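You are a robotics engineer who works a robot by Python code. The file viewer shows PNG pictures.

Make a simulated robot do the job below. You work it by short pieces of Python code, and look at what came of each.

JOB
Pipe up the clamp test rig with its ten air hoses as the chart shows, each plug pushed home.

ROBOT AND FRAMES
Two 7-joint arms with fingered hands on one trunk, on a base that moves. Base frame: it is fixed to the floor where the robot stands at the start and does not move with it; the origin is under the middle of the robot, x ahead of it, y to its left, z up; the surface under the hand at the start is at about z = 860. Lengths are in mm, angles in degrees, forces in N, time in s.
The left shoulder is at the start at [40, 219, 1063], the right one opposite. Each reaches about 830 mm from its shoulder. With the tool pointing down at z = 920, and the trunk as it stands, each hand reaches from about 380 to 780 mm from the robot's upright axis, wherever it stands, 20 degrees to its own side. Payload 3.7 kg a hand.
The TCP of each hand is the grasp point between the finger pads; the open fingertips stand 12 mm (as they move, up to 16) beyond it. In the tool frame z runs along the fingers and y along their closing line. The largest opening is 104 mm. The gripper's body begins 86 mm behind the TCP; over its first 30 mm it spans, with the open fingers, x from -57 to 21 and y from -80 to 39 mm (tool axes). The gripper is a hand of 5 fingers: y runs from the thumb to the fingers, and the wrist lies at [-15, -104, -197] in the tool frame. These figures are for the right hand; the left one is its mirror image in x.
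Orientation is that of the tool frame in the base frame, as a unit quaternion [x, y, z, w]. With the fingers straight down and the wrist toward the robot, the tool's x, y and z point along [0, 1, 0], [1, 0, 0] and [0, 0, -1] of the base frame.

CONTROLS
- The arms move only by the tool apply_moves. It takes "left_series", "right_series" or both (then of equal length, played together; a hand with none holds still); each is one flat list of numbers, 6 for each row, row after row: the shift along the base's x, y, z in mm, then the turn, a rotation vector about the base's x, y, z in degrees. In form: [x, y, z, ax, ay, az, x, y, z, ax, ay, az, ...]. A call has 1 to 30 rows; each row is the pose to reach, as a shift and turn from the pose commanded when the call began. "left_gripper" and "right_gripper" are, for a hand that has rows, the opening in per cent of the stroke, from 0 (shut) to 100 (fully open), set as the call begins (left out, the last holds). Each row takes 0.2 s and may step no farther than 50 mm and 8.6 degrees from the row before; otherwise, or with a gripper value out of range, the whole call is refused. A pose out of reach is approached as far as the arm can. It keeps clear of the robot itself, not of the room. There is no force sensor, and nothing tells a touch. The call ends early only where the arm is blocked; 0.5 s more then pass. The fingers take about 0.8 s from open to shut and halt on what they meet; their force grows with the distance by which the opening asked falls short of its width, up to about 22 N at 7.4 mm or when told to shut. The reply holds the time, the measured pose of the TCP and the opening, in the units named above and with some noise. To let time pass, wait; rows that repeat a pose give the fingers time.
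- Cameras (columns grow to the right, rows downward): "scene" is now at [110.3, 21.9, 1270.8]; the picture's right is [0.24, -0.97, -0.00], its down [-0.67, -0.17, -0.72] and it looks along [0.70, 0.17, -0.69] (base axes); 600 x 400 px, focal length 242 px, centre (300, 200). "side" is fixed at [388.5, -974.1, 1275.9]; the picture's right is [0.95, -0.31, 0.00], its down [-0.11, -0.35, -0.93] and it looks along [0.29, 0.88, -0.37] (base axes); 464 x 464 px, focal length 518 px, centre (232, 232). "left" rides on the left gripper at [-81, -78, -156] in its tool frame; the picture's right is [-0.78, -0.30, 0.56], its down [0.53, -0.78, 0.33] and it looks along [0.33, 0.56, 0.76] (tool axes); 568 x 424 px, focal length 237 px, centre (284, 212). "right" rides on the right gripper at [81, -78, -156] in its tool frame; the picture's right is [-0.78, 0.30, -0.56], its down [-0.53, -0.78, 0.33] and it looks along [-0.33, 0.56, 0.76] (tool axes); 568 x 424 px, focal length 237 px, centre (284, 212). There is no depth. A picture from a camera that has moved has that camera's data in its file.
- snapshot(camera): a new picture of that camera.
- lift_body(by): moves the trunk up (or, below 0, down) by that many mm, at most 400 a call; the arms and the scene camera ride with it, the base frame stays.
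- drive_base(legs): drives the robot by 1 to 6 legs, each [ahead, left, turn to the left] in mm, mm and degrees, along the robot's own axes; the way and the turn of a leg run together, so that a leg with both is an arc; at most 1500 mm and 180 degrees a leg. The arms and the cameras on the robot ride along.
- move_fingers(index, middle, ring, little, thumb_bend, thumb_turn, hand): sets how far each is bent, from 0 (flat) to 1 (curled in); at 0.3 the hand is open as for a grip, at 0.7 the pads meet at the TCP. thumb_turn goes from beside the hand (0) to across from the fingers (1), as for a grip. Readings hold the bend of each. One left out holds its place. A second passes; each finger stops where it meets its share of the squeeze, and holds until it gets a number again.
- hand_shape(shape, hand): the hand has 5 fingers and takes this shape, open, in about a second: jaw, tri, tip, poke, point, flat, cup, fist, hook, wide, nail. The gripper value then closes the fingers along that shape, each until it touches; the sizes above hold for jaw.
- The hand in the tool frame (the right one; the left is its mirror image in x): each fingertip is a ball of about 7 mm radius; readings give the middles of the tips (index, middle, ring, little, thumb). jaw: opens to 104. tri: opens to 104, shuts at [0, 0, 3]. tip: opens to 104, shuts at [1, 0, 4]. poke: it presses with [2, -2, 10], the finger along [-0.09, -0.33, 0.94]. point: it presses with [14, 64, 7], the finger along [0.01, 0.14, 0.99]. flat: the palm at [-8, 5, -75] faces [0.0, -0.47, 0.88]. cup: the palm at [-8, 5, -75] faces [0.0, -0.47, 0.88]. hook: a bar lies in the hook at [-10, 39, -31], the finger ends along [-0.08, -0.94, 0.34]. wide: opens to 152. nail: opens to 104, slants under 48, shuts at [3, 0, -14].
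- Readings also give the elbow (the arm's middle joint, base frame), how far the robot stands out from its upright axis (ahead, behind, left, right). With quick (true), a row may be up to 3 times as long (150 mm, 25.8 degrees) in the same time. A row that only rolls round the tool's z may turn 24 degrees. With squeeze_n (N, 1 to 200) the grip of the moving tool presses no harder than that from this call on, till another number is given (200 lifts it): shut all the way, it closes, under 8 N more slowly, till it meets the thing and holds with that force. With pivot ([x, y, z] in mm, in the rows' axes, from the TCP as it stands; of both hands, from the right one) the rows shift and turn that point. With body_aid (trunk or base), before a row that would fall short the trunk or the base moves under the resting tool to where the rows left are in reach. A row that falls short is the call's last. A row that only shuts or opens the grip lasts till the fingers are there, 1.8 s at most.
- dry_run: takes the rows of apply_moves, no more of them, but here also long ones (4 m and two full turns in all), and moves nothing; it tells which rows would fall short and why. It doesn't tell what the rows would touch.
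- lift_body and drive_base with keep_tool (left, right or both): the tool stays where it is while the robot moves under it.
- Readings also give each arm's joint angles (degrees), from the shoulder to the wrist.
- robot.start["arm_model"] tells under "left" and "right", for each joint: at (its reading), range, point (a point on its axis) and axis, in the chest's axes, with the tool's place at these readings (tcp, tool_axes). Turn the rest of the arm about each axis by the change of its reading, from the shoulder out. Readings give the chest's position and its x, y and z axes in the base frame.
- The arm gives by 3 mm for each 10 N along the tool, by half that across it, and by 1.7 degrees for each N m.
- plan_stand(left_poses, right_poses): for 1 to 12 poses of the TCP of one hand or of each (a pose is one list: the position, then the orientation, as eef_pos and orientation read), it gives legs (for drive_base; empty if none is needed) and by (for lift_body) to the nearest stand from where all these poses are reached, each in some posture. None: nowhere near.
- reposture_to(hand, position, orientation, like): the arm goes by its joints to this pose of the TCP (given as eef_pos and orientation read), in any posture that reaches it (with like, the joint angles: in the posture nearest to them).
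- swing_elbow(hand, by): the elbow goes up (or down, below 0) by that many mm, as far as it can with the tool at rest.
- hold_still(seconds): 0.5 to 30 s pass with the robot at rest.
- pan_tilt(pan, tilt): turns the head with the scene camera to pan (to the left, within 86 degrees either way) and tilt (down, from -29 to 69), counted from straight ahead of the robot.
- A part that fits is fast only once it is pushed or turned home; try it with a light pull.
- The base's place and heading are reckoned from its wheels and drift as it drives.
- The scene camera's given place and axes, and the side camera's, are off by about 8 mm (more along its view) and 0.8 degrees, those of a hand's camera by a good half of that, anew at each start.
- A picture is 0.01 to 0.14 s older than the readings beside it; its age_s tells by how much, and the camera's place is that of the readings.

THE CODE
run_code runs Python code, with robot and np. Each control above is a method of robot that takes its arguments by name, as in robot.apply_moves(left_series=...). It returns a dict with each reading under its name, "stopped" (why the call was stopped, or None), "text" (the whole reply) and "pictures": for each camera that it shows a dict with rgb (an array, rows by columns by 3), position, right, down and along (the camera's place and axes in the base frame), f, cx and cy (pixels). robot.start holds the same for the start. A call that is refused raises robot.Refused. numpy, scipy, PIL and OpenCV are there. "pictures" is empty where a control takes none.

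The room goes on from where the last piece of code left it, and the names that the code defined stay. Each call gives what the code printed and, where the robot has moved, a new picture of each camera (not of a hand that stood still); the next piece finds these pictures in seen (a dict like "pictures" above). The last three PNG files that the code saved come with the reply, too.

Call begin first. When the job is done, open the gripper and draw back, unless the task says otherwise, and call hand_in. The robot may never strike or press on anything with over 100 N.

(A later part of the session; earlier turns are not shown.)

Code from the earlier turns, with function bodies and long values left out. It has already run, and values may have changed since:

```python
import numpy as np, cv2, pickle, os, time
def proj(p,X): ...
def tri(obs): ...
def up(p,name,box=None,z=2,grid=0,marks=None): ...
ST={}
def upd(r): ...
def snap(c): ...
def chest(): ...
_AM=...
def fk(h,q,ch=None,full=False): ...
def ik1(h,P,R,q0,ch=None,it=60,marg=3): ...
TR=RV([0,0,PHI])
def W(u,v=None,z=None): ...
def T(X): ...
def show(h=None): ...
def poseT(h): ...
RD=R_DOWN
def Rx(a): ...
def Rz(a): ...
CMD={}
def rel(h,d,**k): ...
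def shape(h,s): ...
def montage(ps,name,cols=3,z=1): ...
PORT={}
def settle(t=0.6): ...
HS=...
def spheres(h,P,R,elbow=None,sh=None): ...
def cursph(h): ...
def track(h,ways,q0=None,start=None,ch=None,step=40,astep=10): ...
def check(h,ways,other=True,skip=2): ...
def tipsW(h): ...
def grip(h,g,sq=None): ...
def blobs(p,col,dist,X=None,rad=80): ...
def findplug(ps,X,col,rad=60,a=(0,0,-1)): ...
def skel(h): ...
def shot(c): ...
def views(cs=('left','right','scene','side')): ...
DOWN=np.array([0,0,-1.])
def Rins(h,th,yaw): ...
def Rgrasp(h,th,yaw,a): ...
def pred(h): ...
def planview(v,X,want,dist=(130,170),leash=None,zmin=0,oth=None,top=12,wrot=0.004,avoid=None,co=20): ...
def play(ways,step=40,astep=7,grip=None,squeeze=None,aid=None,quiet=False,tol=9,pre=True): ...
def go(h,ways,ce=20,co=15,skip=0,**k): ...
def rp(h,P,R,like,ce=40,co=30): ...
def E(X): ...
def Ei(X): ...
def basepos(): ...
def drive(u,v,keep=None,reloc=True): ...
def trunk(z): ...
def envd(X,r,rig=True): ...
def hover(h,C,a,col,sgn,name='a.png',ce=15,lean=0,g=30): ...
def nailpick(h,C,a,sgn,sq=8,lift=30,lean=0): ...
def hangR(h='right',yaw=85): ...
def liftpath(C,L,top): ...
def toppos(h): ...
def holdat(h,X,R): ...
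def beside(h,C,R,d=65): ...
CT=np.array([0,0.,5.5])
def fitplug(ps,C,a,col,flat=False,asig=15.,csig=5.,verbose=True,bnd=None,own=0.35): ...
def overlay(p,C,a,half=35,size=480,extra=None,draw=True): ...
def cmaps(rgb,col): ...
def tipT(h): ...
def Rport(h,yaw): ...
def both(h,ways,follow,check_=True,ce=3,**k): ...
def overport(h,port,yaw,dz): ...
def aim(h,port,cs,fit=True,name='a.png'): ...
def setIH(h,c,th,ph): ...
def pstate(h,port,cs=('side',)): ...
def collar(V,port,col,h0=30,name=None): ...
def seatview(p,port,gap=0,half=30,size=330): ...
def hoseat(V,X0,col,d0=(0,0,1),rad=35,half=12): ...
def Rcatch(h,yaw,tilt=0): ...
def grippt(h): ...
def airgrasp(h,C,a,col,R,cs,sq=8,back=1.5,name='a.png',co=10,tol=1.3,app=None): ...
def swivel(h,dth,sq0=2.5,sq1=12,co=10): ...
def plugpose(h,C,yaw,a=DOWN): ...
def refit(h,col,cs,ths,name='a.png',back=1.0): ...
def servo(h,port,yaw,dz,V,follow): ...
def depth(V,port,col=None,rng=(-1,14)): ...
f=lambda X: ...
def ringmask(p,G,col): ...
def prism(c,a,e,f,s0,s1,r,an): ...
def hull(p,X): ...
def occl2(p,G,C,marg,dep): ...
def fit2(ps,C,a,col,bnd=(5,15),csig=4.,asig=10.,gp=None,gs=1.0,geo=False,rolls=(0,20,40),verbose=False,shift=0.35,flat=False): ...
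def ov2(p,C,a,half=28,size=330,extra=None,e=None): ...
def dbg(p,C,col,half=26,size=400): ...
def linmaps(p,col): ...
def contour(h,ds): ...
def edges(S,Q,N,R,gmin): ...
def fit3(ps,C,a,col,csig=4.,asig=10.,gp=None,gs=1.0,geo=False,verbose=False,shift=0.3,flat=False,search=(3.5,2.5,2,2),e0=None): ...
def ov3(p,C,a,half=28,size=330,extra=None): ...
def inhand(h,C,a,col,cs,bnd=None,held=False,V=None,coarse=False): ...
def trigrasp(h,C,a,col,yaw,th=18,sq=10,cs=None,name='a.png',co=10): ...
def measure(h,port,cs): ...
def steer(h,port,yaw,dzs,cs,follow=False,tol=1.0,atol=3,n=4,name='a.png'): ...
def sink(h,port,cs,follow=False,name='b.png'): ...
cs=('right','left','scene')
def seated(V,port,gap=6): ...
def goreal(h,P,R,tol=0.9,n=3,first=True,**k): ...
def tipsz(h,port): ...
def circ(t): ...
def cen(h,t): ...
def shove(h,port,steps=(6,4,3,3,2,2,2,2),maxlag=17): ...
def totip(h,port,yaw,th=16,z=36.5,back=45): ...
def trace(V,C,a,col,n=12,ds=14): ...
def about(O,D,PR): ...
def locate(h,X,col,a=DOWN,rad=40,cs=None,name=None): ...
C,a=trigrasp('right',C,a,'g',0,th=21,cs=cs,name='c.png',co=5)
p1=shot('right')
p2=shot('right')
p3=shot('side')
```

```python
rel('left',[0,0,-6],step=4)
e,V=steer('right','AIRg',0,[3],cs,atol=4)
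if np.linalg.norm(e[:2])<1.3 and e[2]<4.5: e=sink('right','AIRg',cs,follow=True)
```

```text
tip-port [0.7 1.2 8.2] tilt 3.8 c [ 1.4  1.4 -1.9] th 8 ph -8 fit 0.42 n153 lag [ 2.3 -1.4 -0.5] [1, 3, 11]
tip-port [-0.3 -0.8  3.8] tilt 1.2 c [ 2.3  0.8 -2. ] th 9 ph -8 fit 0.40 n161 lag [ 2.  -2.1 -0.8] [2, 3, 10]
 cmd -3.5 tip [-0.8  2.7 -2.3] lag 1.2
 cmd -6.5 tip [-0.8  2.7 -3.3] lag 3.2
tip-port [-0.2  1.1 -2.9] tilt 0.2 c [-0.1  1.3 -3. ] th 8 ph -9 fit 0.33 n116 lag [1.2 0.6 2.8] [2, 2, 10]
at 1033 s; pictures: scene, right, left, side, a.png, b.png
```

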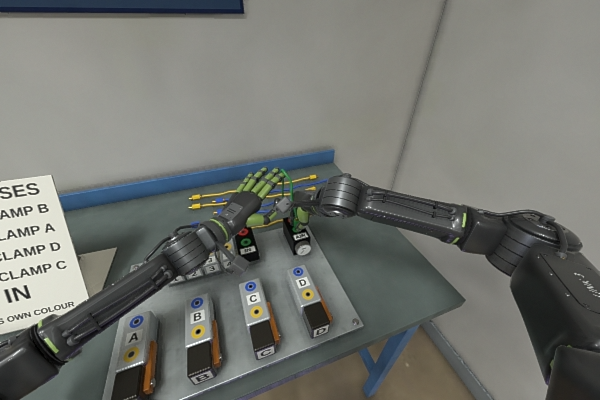

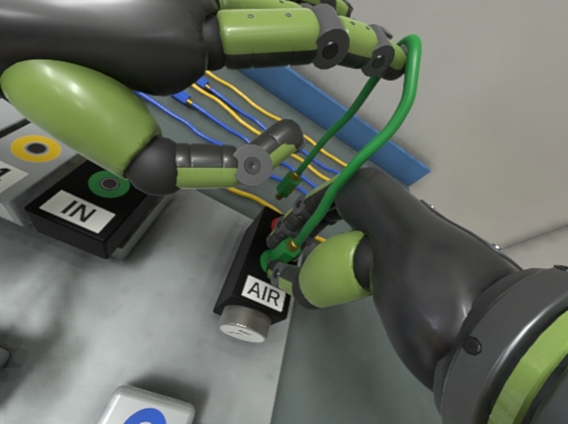

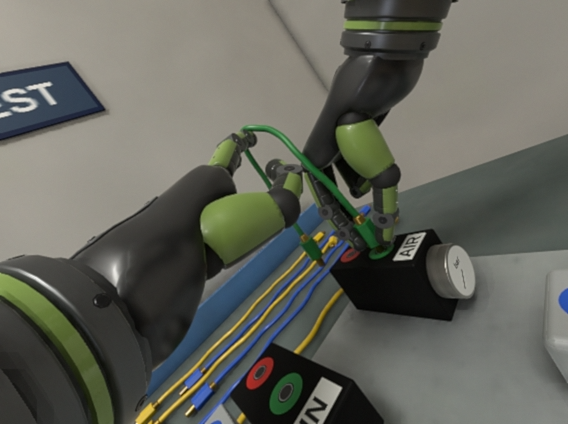

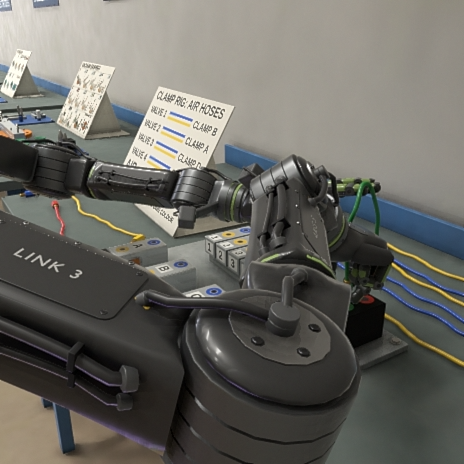

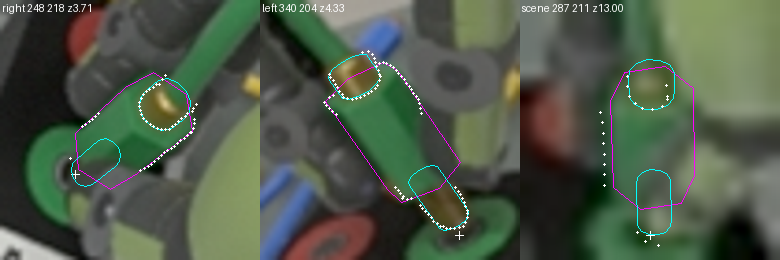

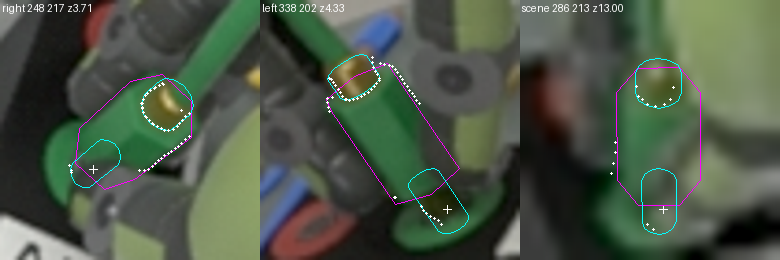

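```python
s='''
def shove(h,port,steps=(6,4,3,3,2,2,2,2,2,2),maxlag=20):
    t,P0=tipsz(h,port);print('start',t.round(1).tolist(),cen(h,t));tot=0;log=[]
    for d in steps:
        c=np.clip(cen(h,t),-2.5,2.5)*0.7
        play({h:[(CMD[h][0]-[c[0],c[1],d],CMD[h][1])]},step=3,tol=28);settle(0.5);tot+=d
        t,P=tipsz(h,port);lag=tot-(P0-P)[2];use=t[[0,2] if ST[h+'_shape']=='tip' else [0,1,2]];z=use[:,2].mean()
        log.append('%d/%.0f z%.1f r%.1f c%.0f'%(tot,lag,z,np.linalg.norm(use[:,:2]-cen(h,t),axis=1).mean(),np.linalg.norm(cen(h,t))))
        if lag>maxlag or z<(31 if ST[h+'_shape']=='tip' else 29): break
    print(' | '.join(log))
    play({h:[(CMD[h][0]+[0,0,lag+1],CMD[h][1])]},step=5,tol=28)
    return z
def tripush(h,port,yaw,cs,th=14,sq=18,z=39.5,unload=3,name='a.png'):
    rel(h,[0,0,unload],step=4);grip(h,24);settle(0.6)
    Rp=Rins(h,th,yaw);goreal(h,PORT[port]+[0,0,z]-Rp@[0,1.5,3.7],Rp,step=10,astep=4)
    grip(h,0,sq);settle(0.6)
    zz=shove(h,port);grip(h,24);settle(0.6)
    V=views(cs);g,im=seated(V,port,1.5)
    montage(im+[overlay(p,PORT[port]+[0,0,12],None,24,260,[PORT[port]]) for p in V.values()],name,len(V))
    return g
'''
open('lib41.py','w').write(s);exec(s)
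rel('right',[0,-1,-2.5],step=3);settle(0.6);print(poseT('right')[0]-CMD['right'][0])
Rp=Rins('right',15,0);print(np.min(np.linalg.norm(spheres('right',PORT['AIRg']+[0,0,43],Rp)[0]-tipsW('left')[4],axis=1)-HS[:,3]))
g=tripush('right','AIRg',0,cs,th=15)
```

```text
[ 1.6 -0.1  2.3]
53.44899280741649
start [[1.9, 10.9, 44.2], [-4.0, -8.7, 38.4], [-11.9, 0.1, 42.2]] [-1.7  1.3]
6/2 z37.8 r9.9 c2 | 10/6 z38.4 r9.9 c1 | 13/5 z32.8 r9.2 c3 | 16/6 z32.2 r12.4 c4 | 18/8 z31.2 r14.2 c6 | 20/7 z29.4 r27.5 c20 | 22/7 z28.2 r26.2 c16
AIRg gap 0.4 lean [1.  1.1] fit 0.50 n145 sd 0.37
at 1060 s; pictures: scene, right, side, a.png
```

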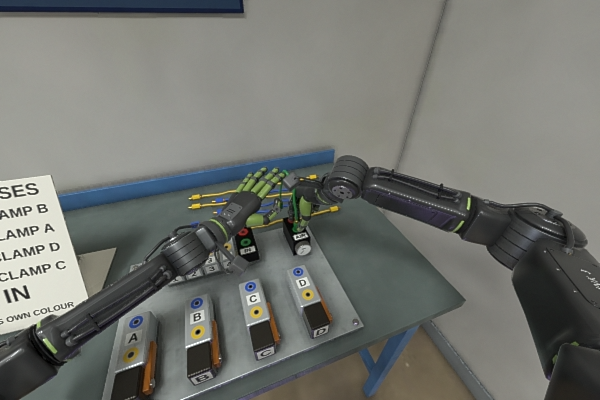

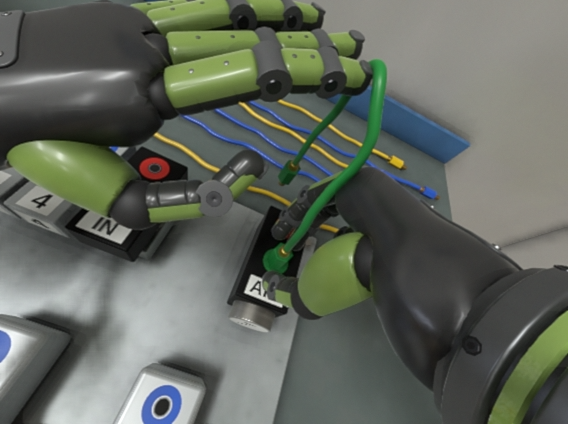

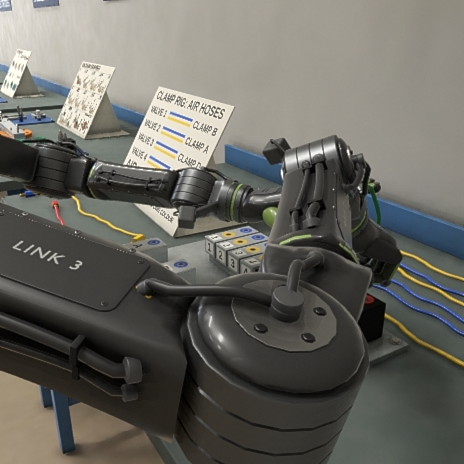

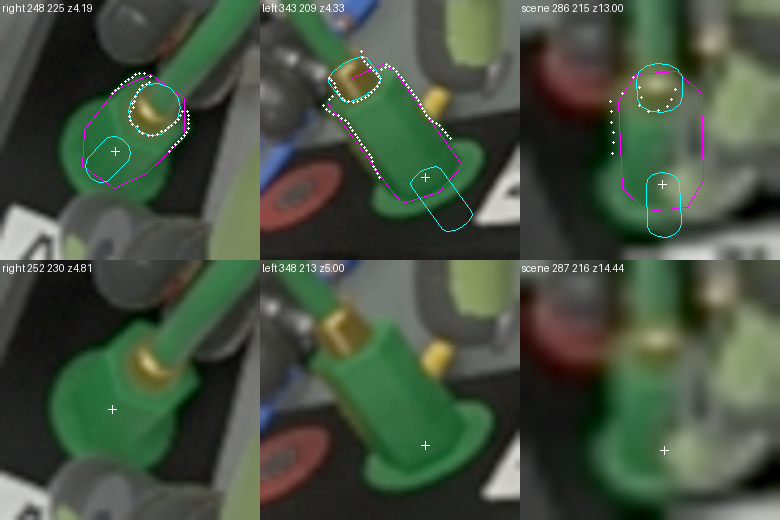

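```python
s=open('lib41.py').read()
s=s.replace("        c=np.clip(cen(h,t),-2.5,2.5)*0.7\n","        c=np.clip((P-P0)[:2]+c0,-2.5,2.5)*0.7\n").replace("tot=0;log=[]","tot=0;log=[];P=P0;c0=np.clip(cen(h,t),-1.5,1.5)*0.6")
s=s.replace("if lag>maxlag or z<(31 if ST[h+'_shape']=='tip' else 29): break","if lag>maxlag or z<30.5 or (z<33 and lag>11): break")
s=s.replace("np.linalg.norm(use[:,:2]-cen(h,t),axis=1).mean(),np.linalg.norm(cen(h,t))","np.linalg.norm(use[:,:2],axis=1).mean(),np.linalg.norm((P-P0)[:2])")
open('lib41.py','w').write(s);exec(s)
P,R=CMD['right']
play({'right':[(P+[0,-35,12],R),(P+[-10,-110,70],Rins('right',18,10))]},step=15,grip=40);settle(0.6)
V=views(('right','left','scene','side'))
for k in('right','left','scene'): print(k,[np.round(b[:2]).tolist() for b in blobs(V[k],'g',{'right':260,'left':260,'scene':640}[k])])
C,a,V,ims=locate('right',[680,-540,960],'g',DOWN,40,('right','left','scene'),'a.png');print(tipsW('left'));show()
```

```text
right [[193.0, 81.0], [189.0, 224.0]]
left [[378.0, 244.0], [301.0, 253.0], [295.0, 379.0], [279.0, 406.0]]
scene [[286.0, 172.0], [297.0, 227.0], [248.0, 240.0], [242.0, 242.0]]
not found [[], [(np.float64(301.05168163409047), np.float64(253.18550801197395), np.float64(256.5811077049961))]]
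Traceback (most recent call last):
  File "code145", line 10, in <module>
    C,a,V,ims=locate('right',[680,-540,960],'g',DOWN,40,('right','left','scene'),'a.png');print(tipsW('left'));show()
              ~~~~~~^^^^^^^^^^^^^^^^^^^^^^^^^^^^^^^^^^^^^^^^^^^^^^^^^^^^^^^^^^^^^^^^^^^^^
TypeError: cannot unpack non-iterable NoneType object
at 1063 s; pictures: scene, right, side
```

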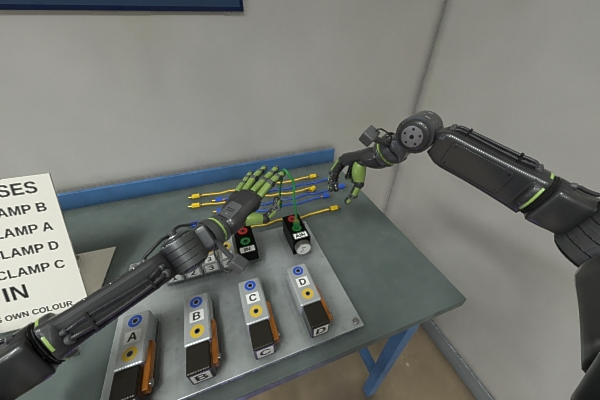

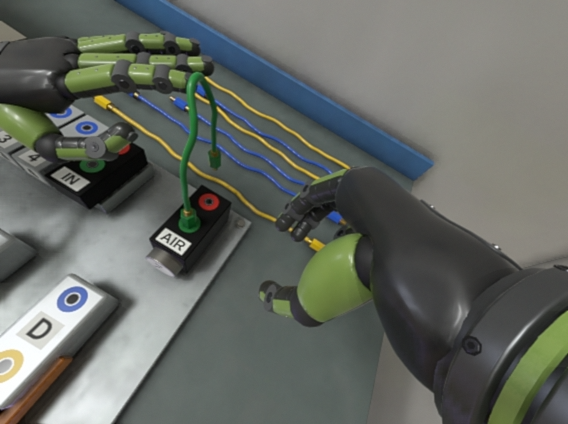

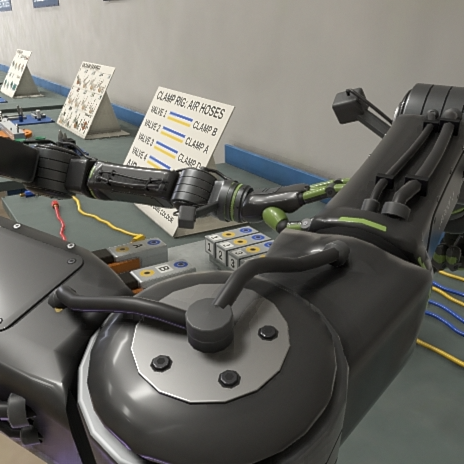

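```python
print(tri([(V['right'],214,160),(V['left'],301,253)]))
rel('left',[-3,12,-4],step=3);settle(0.5);p1=shot('right')
rel('left',[-10,35,0],step=6);settle(1.5);p2=shot('right')
montage([p1,p2],'a.png',2)
```

```text
(array([ 679.8, -551.6,  942.6]), [np.float64(0.0734732562945639), np.float64(0.08217663789203974)])
at 1069 s; pictures: scene, left, side, a.png
```

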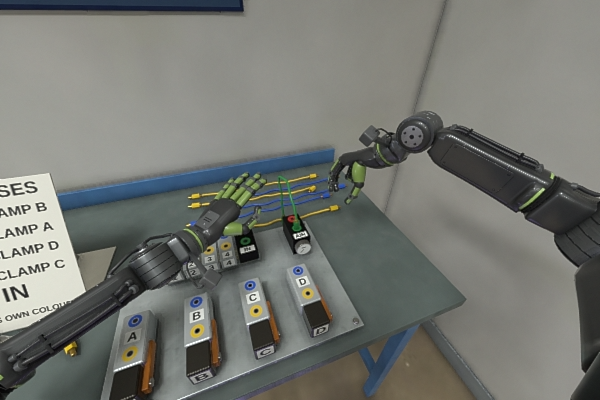

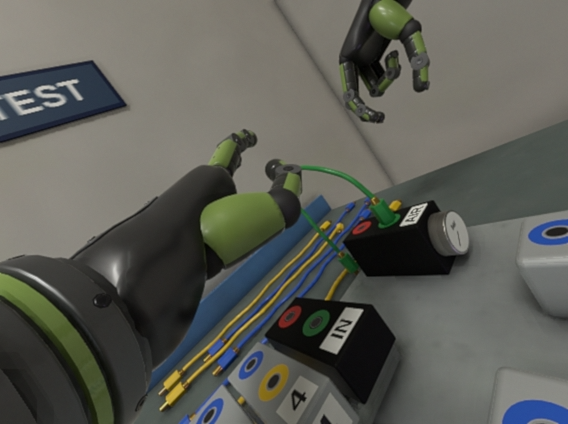

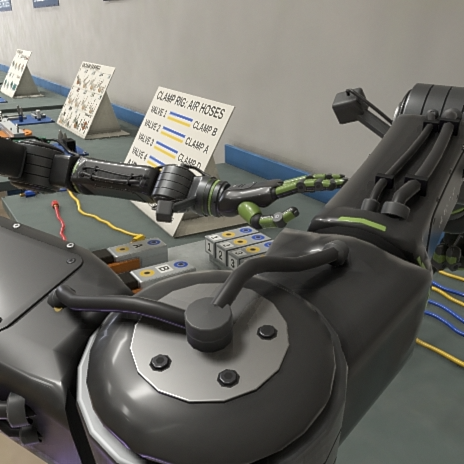

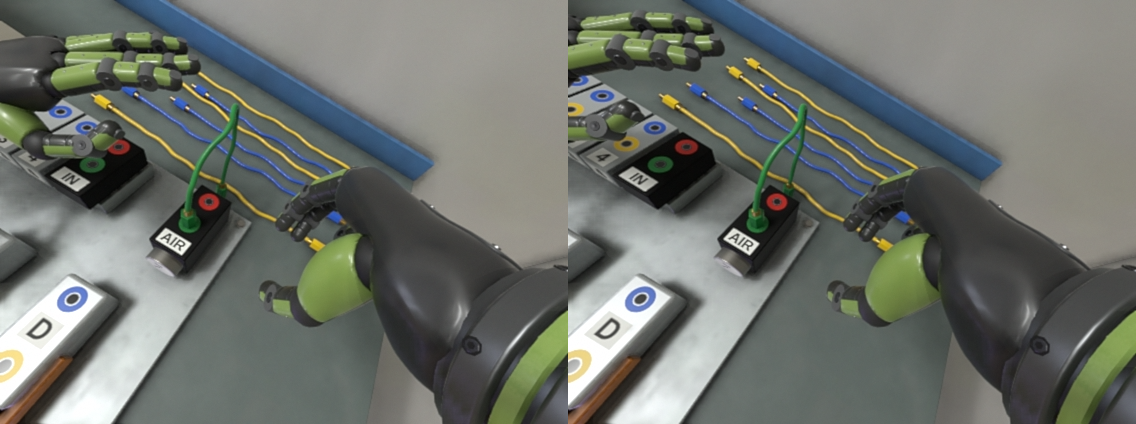

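```python
P,R=CMD['left']
go('left',[(P+[-10,40,60],R)],ce=5,co=5)
shape('left','tri');grip('left',40)
Rl=Rz(-45)@Rx(-30)@RD
go('left',[(np.array([640,-400,1040.]),Rl)],ce=10);settle(0.6)
V=views(('right','left','scene'));print([V[k]['nring'] for k in V])
tr=trace(V,PORT['AIRg']+[0,0,12],np.array([-0.3,0,-0.95]),'g',n=20)
for X,d in tr: print(X,np.round(d,2).tolist())
montage([up(V[k],None,z=1.3,marks=[proj(V[k],X) for X,d in tr]) for k in('left','right')],'b.png',2)
```

```text
[9, 12, 18]
[ 604.9 -576.5  964.6] [0.3, 0.15, 0.94]
[ 610.  -574.4  977.6] [0.56, 0.14, 0.82]
[ 617.1 -572.6  989.6] [0.7, 0.03, 0.71]
[ 627.5 -571.2  998.9] [0.7, 0.03, 0.71]
[ 639.5 -571.8 1006.8] [0.93, -0.1, 0.36]
[ 652.1 -573.2 1012.7] [0.79, -0.09, 0.61]
[ 665.6 -574.6 1018.2] [0.97, 0.03, 0.23]
[ 678.8 -571.2 1022.4] [0.95, 0.31, -0.05]
[ 691.5 -565.  1021.7] [0.89, 0.44, -0.05]
[ 704.2 -559.8 1014.9] [0.74, 0.37, -0.56]
[ 711.6 -556.2 1002.1] [0.78, 0.55, -0.29]
[ 722.2 -547.5  999. ] [0.69, 0.32, -0.65]
[ 732.  -541.9  990.5] [0.69, 0.32, -0.65]
[ 741.8 -536.3  982.1] [0.77, 0.35, -0.54]
[ 751.7 -530.7  973.8] [0.62, 0.45, -0.65]
[ 761.4 -524.9  965.5] [0.62, 0.45, -0.65]
[ 771.2 -519.1  957.2] [0.62, 0.45, -0.65]
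[ 781.6 -514.1  948.9] [0.62, 0.45, -0.65]
[ 791.3 -508.3  940.6] [0.77, 0.37, -0.52]
[ 801.6 -503.3  932.4] [0.69, 0.33, -0.64]
at 1075 s; pictures: scene, left, side, b.png
```

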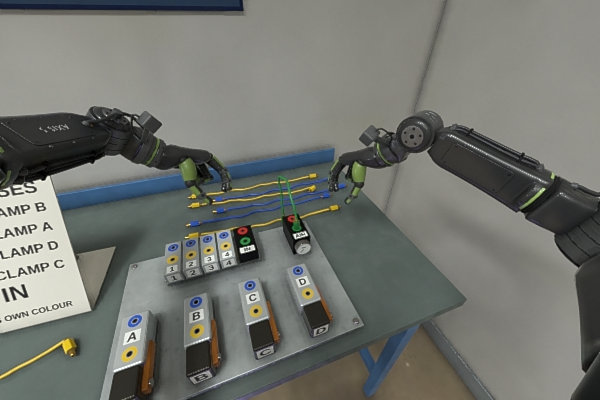

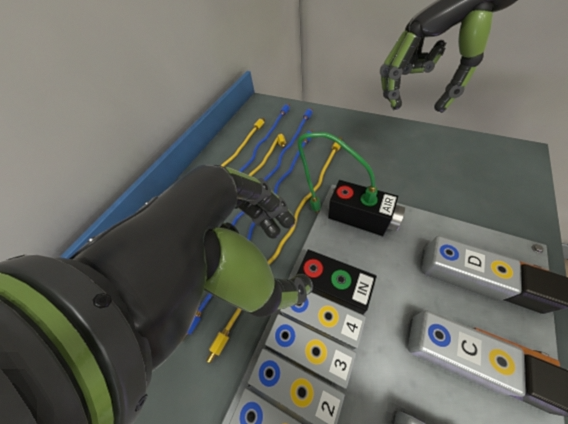

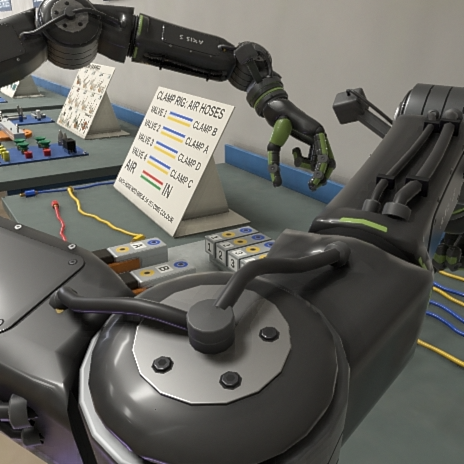

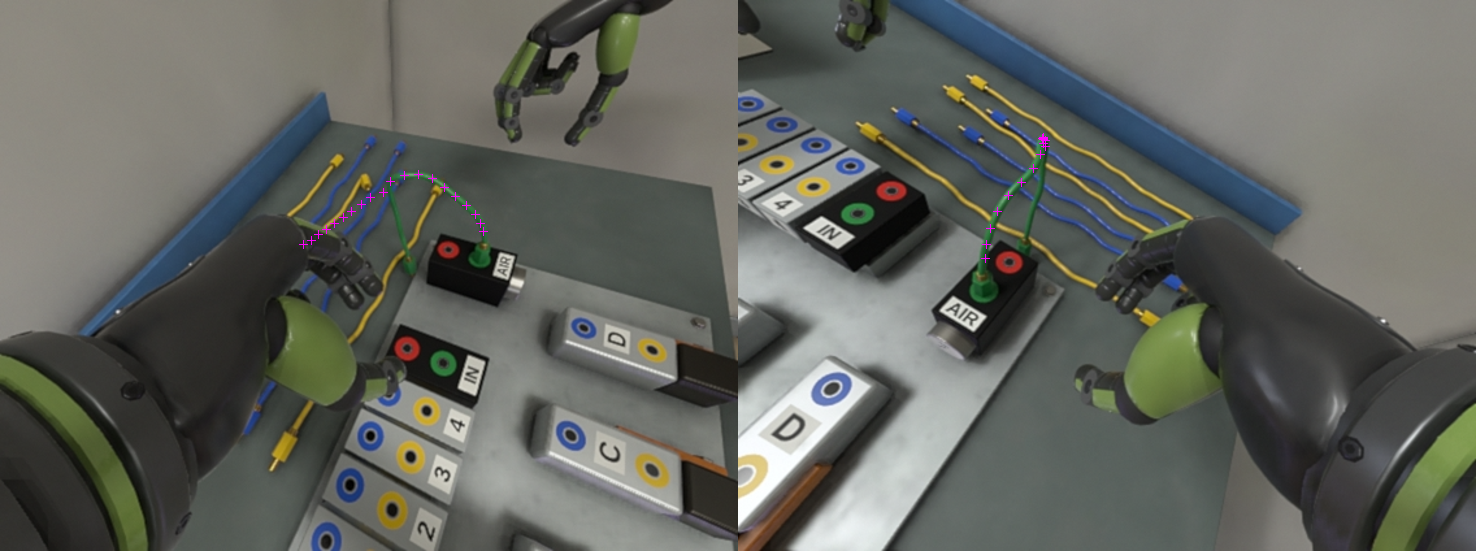

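```python
X,e=tri([(V['left'],316,204),(V['right'],222,192)]);print(X,e)
C,a=findplug([V['left'],V['scene'],V['right']],X,'g',20) if 0 else fitplug([V['left'],V['right']],X,[-0.2,0,-1],'g',bnd=(8,25))
C,a=fit3([V['left'],V['right']],C,a,'g',verbose=True)
montage([ov3(V[k],C,a,35,300) for k in V],'a.png',3)
for yaw in(-30,-45,-60):
    R=Rgrasp('left',20,yaw,a);check('left',[(C-R@CT+R@[45,0,-60],R),(C-R@CT+R@[30,0,-5],R),(C-R@CT,R)],skip=2)
```

```text
[ 683.9 -565.8  874.4] [np.float64(0.7647730765989741), np.float64(0.8915245295191394)]
plug [ 684.2 -562.7  880.6] [0.071, -0.01, -0.997] rms 0.337
plug [ 683.3 -563.5  878. ] [-0.076, -0.044, -0.996] cost 0.51 n 99/24 shift [-0. -0. -0.  0.] sd [0.3 0.3 0.7 1.3 1.2]
left ikerr 37.6 env (6.6, 'air', 5) other (119.9, (17, 3)) q [  80.8  -22.  -146.     3.    -5.5   46.7  168.2] elb [ 350.2 -309.9 1106.5]
left ikerr 76.0 env (13.7, 'air', 5) other (140.8, (17, 3)) q [  81.6  -21.7 -146.     3.     4.4   53.9  151.2] elb [ 351.7 -308.3 1110.3]
left ikerr 110.7 env (20.5, 'air', 5) other (148.3, (4, 2)) q [  90.7  -15.6 -144.1   23.    11.3   50.9  135.3] elb [ 368.5 -277.2 1156.3]
at 1075 s; pictures: a.png
```

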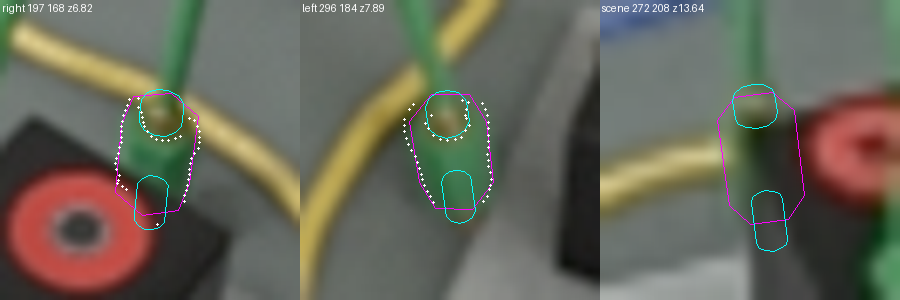

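```python
print(_AM['left']['rng'].tolist());show();print(ST['chest position'],basepos())
s='''
QN=np.array([75,45,-65,90,65,-55,45.])
def qual(h,P,R,ch,q0=QN):
    q,e,pts=ik1(h,W(P),TR@R,q0,ch,it=40);m=_AM[h]['rng'];mg=np.minimum(q-m[:,0],m[:,1]-q)
    return (min(mg.min(),-q[5],q[3]-25) if e<1 else -e),q,T(pts[3])
def chat(u,v,z):
    cp,cR=chest();b=basepos();d=E([u,v,0])-b;d[2]=0;p=cp+W(d);p[2]=z;return p,cR
def stands(poses,us,vs,zs,top=5):
    out=[]
    for u in us:
        for v in vs:
            for z in zs:
                ch=chat(u,v,z);s_=[qual(h,P,R,ch)[0] for h,P,R in poses];out.append((round(min(s_)),u,v,z,np.round(s_).astype(int).tolist()))
    out.sort(key=lambda o:-o[0])
    for o in out[:top]: print(o)
    return out
'''
open('lib42.py','w').write(s);exec(s)
R=Rgrasp('left',20,-45,a)
poses=[('left',C-R@CT,R),('left',PORT['INg']+[0,0,30],Rins('left',18,-15)),('left',C+[0,20,100],R),('right',*CMD['right'])]
o=stands(poses,(60,110,160,200),(-450,-520,-600),(1100,1170,1240),8)
```

```text
[[-66.0, 170.0], [-23.0, 147.0], [-147.0, 147.0], [2.0, 144.0], [-164.0, 164.0], [-115.0, 115.0], [-172.0, 172.0]]
left T [ 640.2 -401.2 1041.8] z [-0.36, -0.35, -0.86] y [0.71, -0.71, 0.0] open 41.4 q [110.7, 3.4, -147.8, 41.3, 15.3, 59.3, 143.2] elb [ 362.8 -170.6 1264.8]
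right T [ 584.  -687.4 1016.6] z [-0.05, 0.3, -0.95] y [0.98, 0.17, 0.0] open 42.2 q [75.6, 63.9, -64.3, 93.6, 86.6, -62.3, 24.4] elb [ 228.6 -896.5 1137. ]
[124.8, -387.3, 1168.5] [  26.  -405.7    0. ]
(26, 110, -520, 1100, [36, 30, 38, 26])
(26, 110, -600, 1100, [41, 30, 42, 26])
(25, 110, -450, 1100, [25, 34, 28, 29])
(23, 110, -520, 1170, [31, 30, 39, 23])
(23, 110, -600, 1170, [37, 30, 43, 23])
(23, 110, -600, 1240, [29, 33, 40, 23])
(22, 110, -520, 1240, [22, 34, 36, 23])
(21, 110, -450, 1170, [21, 34, 29, 26])
at 1075 s; pictures: none, as the robot has not moved
```

```python
go('left',[(np.array([540,-300,1130.]),Rl)],ce=20)
rp('left',[520,-300,1100],Rins('left',18,-20),QN)
rel('right',[-40,40,60])
drive(110,-500);trunk(1130);show()
```

```text
repost [ 86.   44.1 -62.7 105.5  81.9 -75.5  45.3] 0.0 (172.5, 251.5)
left T [ 520.8 -300.2 1100.6] z [-0.1, -0.29, -0.95] y [0.94, -0.34, 0.0] open 41.4 q [87.2, 44.2, -63.1, 105.6, 82.3, -75.7, 45.7] elb [ 299.8   27.7 1161.2]
rig at [-1.24, 8.55, 0.0, 0.86] rings 18 rms 0.03 base [ 106.8 -502.6    0. ]
left T [ 605.2 -394.1 1066.6] z [-0.11, -0.29, -0.95] y [0.94, -0.34, -0.0] open 41.4 q [87.3, 44.2, -63.3, 105.6, 82.6, -75.6, 45.9] elb [ 382.1  -62.4 1129.8]
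right T [ 628.5 -737.9 1045. ] z [-0.05, 0.3, -0.95] y [0.98, 0.18, 0.0] open 42.2 q [82.3, 64.2, -61.4, 103.9, 86.1, -71.5, 36.1] elb [ 312.3 -990.  1118.9]
at 1090 s; pictures: scene, right, left, side
```

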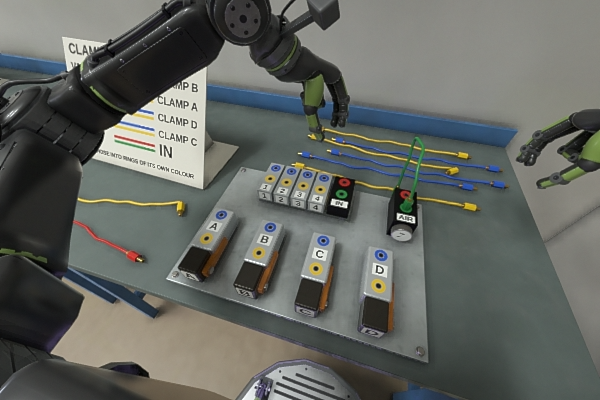

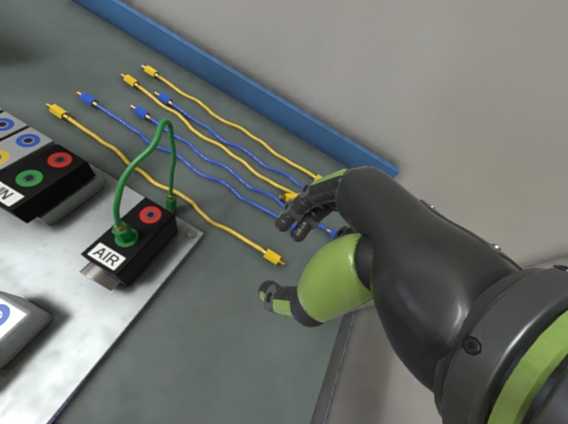

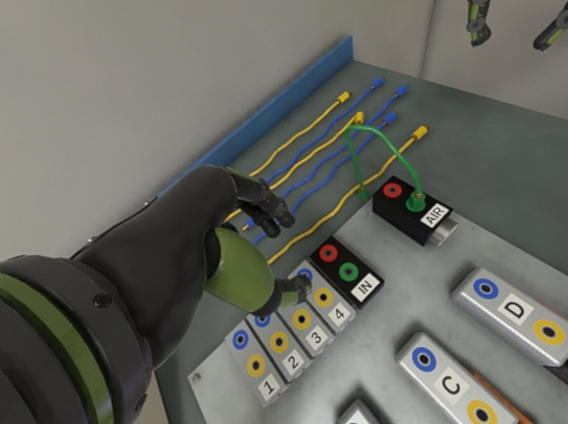

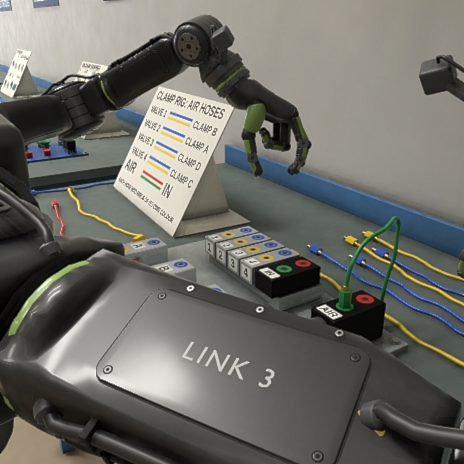

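```python
C=E(Ei(C))+[-0.4,1.5,0]
go('right',[(np.array([735,-725,985.]),Rz(35)@Rx(25)@RD)],ce=20)
R=Rgrasp('left',20,-45,a)
w=[(C-R@CT+[10,85,120],R),(C-R@CT+R@[50,0,-15],R)];check('left',w,skip=0)
go('left',w,ce=8,grip=36);settle(0.6)
cs=('left','right','side')
V=views(cs)
C,a=fitplug(list(V.values()),C,a,'g',bnd=(8,15));C,a=fit3(list(V.values()),C,a,'g',verbose=True)
montage([ov3(V[k],C,a,35,300) for k in V],'a.png',3)
```

```text
left ikerr 0.0 env (14.5, 'table', 0) other (165.7, (4, 0)) q [ 73.8   6.2 -65.9  40.7  95.4 -63.  -14.4] elb [ 454.7 -255.6 1051.7]
plug [ 683.4 -564.8  886. ] [-0.046, 0.175, -0.983] rms 0.361
plug [ 682.9 -562.2  877.2] [-0.147, -0.017, -0.989] cost 0.35 n 164/95 shift [-0.7  0.2 -0.2  0.1  0.4  0.1] sd [0.2 0.3 0.5 0.4 0.7]
at 1094 s; pictures: scene, right, left, side, a.png
```

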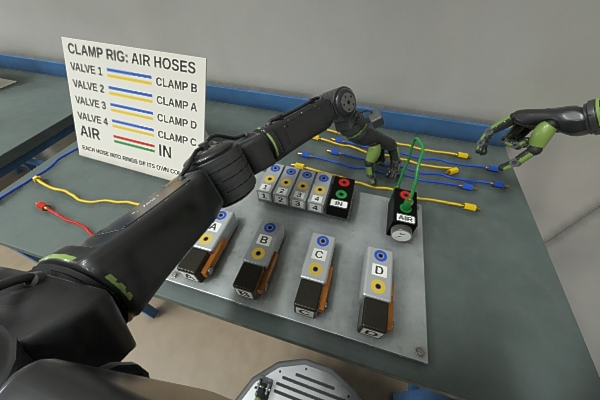

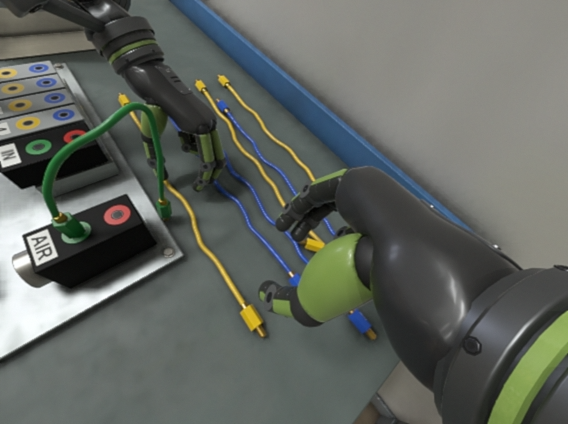

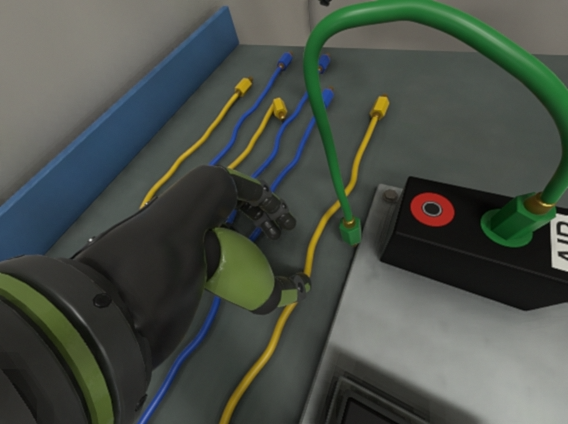

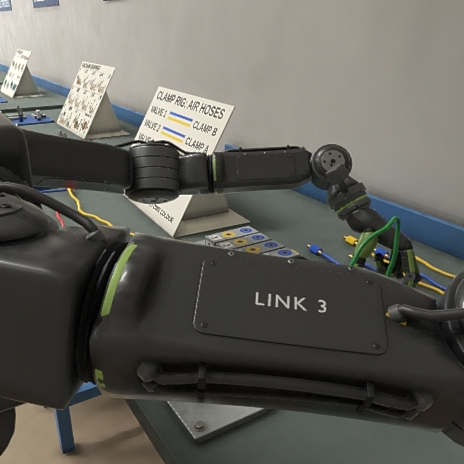

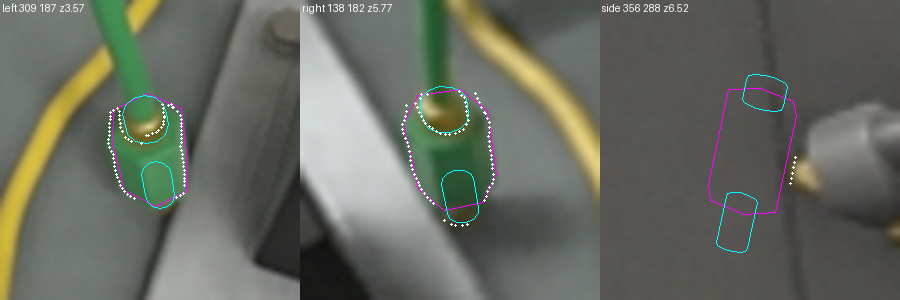

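```python
s='''
def shot(c):
    p=snap(c)
    p['base']=tuple(ST['robot x, y, heading']); p['head']=ST['head pan, tilt']
    if c in('left','right'): p['pose']=poseT(c)
    o=[]
    for h in('left','right'):
        s_=skel(h)
        if h==c: s_=s_[:-5]
        else:
            X,r=cursph(h);el=X[-1];sh=T(fk(h,ST[h+'_joint angles'],None,True)[2][1]);t=np.linspace(0.1,0.9,7)[:,None]
            s_=np.vstack([s_,np.c_[X[19:],r[19:]*0.9],np.c_[el+(sh-el)*t,[62]*7]])
        o.append(s_)
    p['occ']=np.vstack(o)
    return p
'''
open('lib43.py','w').write(s);exec(s)
cs=('left','right')
s=open('lib36.py').read().replace("co=co,ce=8)","co=co,ce=4)").replace("coarse=it==0","coarse=False");open('lib36.py','w').write(s);exec(s)
C,a=trigrasp('left',C,a,'g',-45,th=21,cs=cs,name='c.png')
go('left',[plugpose('left',C+[4,12,35],-45),plugpose('left',C+[0,35,85],-35)],ce=2,skip=2,step=15);settle(0.5)
C,a,V=inhand('left',*pred('left'),'g',cs,held=True);montage([ov3(V[k],C,a,35,300) for k in V],'a.png',3)
```

```text
left c [-0.9 -0.1  5.7] th 20.5 ph 0.1 open 36.3 tips y [ 25.6  25.8 -26.9] rings [1, 9] fit 0.28 n168 sd [0.5 0.4]
left c [-0.9 -0.7  6.1] th 20.0 ph 5.2 open 7.4 tips y [ 11.   10.8 -10.6] rings [1, 10] fit 0.30 n77 sd [0.8 0.9]
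left c [ 0.1 -2.   6.8] th 17.8 ph 1.4 open 5.3 tips y [  9.4  10.9 -10.3] rings [2, 10] fit 0.68 n83 sd [0.8 0.8]
at 1103 s; pictures: scene, left, side, c.png, a.png
```

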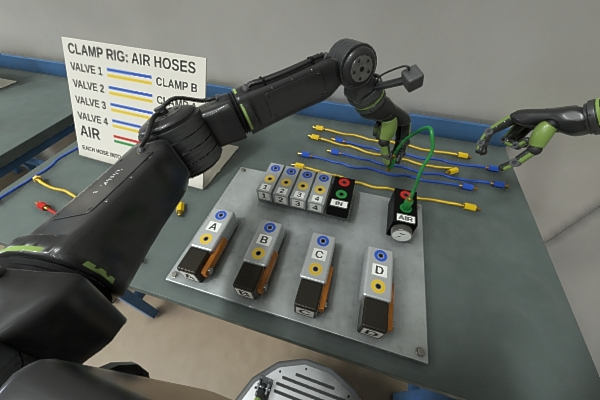

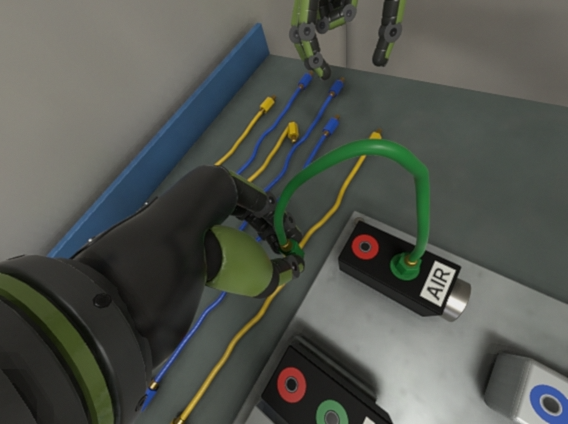

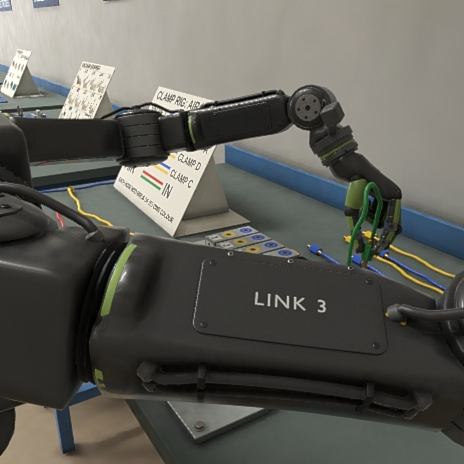

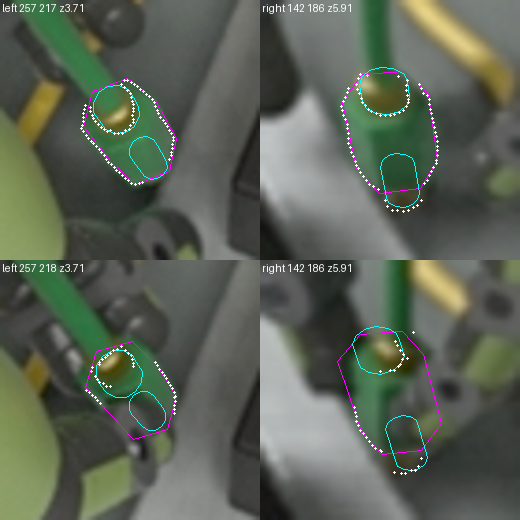

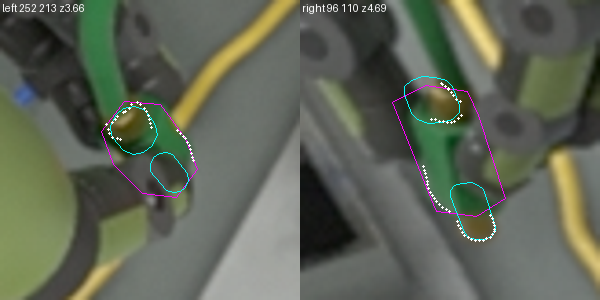

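```python
s='''
def arch(A,B,H,lean=(0,0),r=22):
    """spheres along an arch between two collar points"""
    t=np.linspace(0,np.pi,15)[:,None];A=np.asarray(A,float);B=np.asarray(B,float)
    X=(A+B)/2+(A-B)/2*np.cos(t)+np.array([lean[0],lean[1],H])*np.sin(t)
    return np.c_[X,np.full(len(X),r)]
def hclear(h,ways,av):
    if av is None or not len(av): return 999
    out=[]
    for P,R,q,_,el in track(h,ways,step=25,astep=8):
        X,r=spheres(h,P,R,el);out.append((np.linalg.norm(X[:,None]-av[None,:,:3],axis=2)-r[:,None]-av[None,:,3]).min())
    return round(float(min(out)),1)
'''
open('lib44.py','w').write(s);exec(s)
go('left',[plugpose('left',E([640,-475,965]),-25),overport('left','INg',-15,16)],ce=2,skip=2,step=20);settle(0.5)
av=arch(PORT['AIRg']+[0,0,30],PORT['INg']+[0,0,45],110,(10,0),30)
w=planview('right',PORT['INg']+[0,0,20],[-0.55,-0.7,0.45],dist=(230,280),avoid=av)
ways=[(np.array([600,-760,1020.]),CMD['right'][1]),w];print(hclear('right',ways,av));check('right',ways,skip=0)
```

```text
view right (30, 0, -30, (0.75, -0.4), 280) off 1 P [ 612.  -637.6  964.9] {'env': np.float64(52.0), 'oth': np.float64(166.0), 'mg': np.float64(16.0), 'el': array([ 298., -990., 1047.])}
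22.1
right ikerr 0.0 env (51.9, 'air', 1) other (165.7, (3, 3)) q [ 55.2  63.1 -59.3 128.1  33.9 -43.7  47.7] elb [ 298.2 -989.7 1045.3]
at 1105 s; pictures: scene, left, side
```

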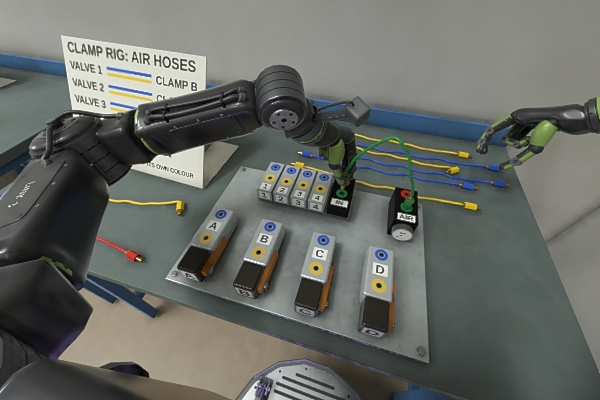

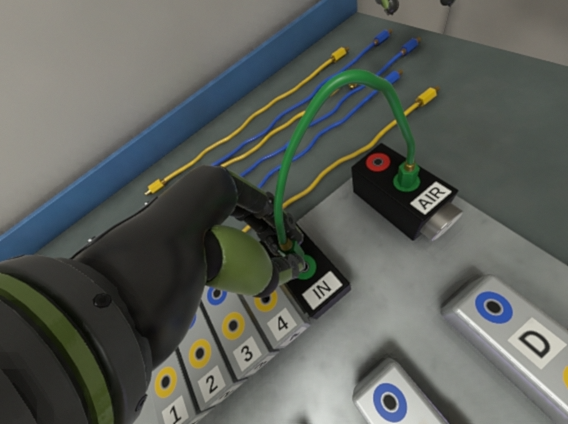

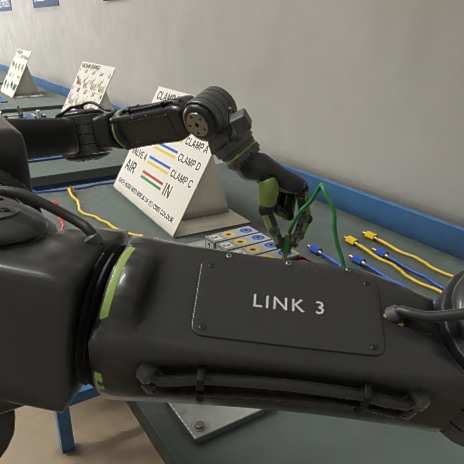

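```python
go('right',ways);settle(0.6)
cs=('left','right','scene')
C,a,V=inhand('left',*pred('left'),'g',cs,held=True,coarse=True);montage([ov3(V[k],C,a,35,300) for k in V],'c.png',3)
e,V=steer('left','INg',-15,[9,3],cs)
```

```text
left c [-1.4 -0.3  6. ] th 16.2 ph -8.6 open 6.3 tips y [  9.4   9.9 -11. ] rings [7, 7, 18] fit 0.40 n167 sd [0.5 0.5]
tip-port [-1.1  0.2 16.5] tilt 10.4 c [-1.4 -0.2  5.9] th 16 ph -9 fit 0.41 n169 lag [ 0.4  0.9 -0.9] [7, 6, 17]
tip-port [-2.4 -0.2  9.7] tilt 0.7 c [-0.2  2.   6.5] th 16 ph -9 fit 0.34 n127 lag [-3.4  0.9  0.1] [5, 5, 16]
tip-port [ 0.9 -1.3  2.2] tilt 2.3 c [-0.2  0.4  5.3] th 14 ph -9 fit 0.45 n136 lag [-1.6 -0.3 -1.2] [4, 4, 16]
tip-port [0.6 2.7 4.6] tilt 3.9 c [-0.7  2.3  6.9] th 18 ph -9 fit 0.37 n132 lag [-3.   1.8  0.8] [5, 4, 17]
tip-port [-0.1 -2.   3. ] tilt 0.5 c [0.  0.9 7.1] th 14 ph -9 fit 0.40 n131 lag [-1.6  0.7  0.7] [5, 4, 16]
tip-port [0.3 1.9 3.1] tilt 3.6 c [-0.6  0.3  6.2] th 18 ph -9 fit 0.38 n157 lag [-0.6  0.1  0.4] [5, 4, 16]
at 1115 s; pictures: scene, right, left, side, c.png, a.png
```

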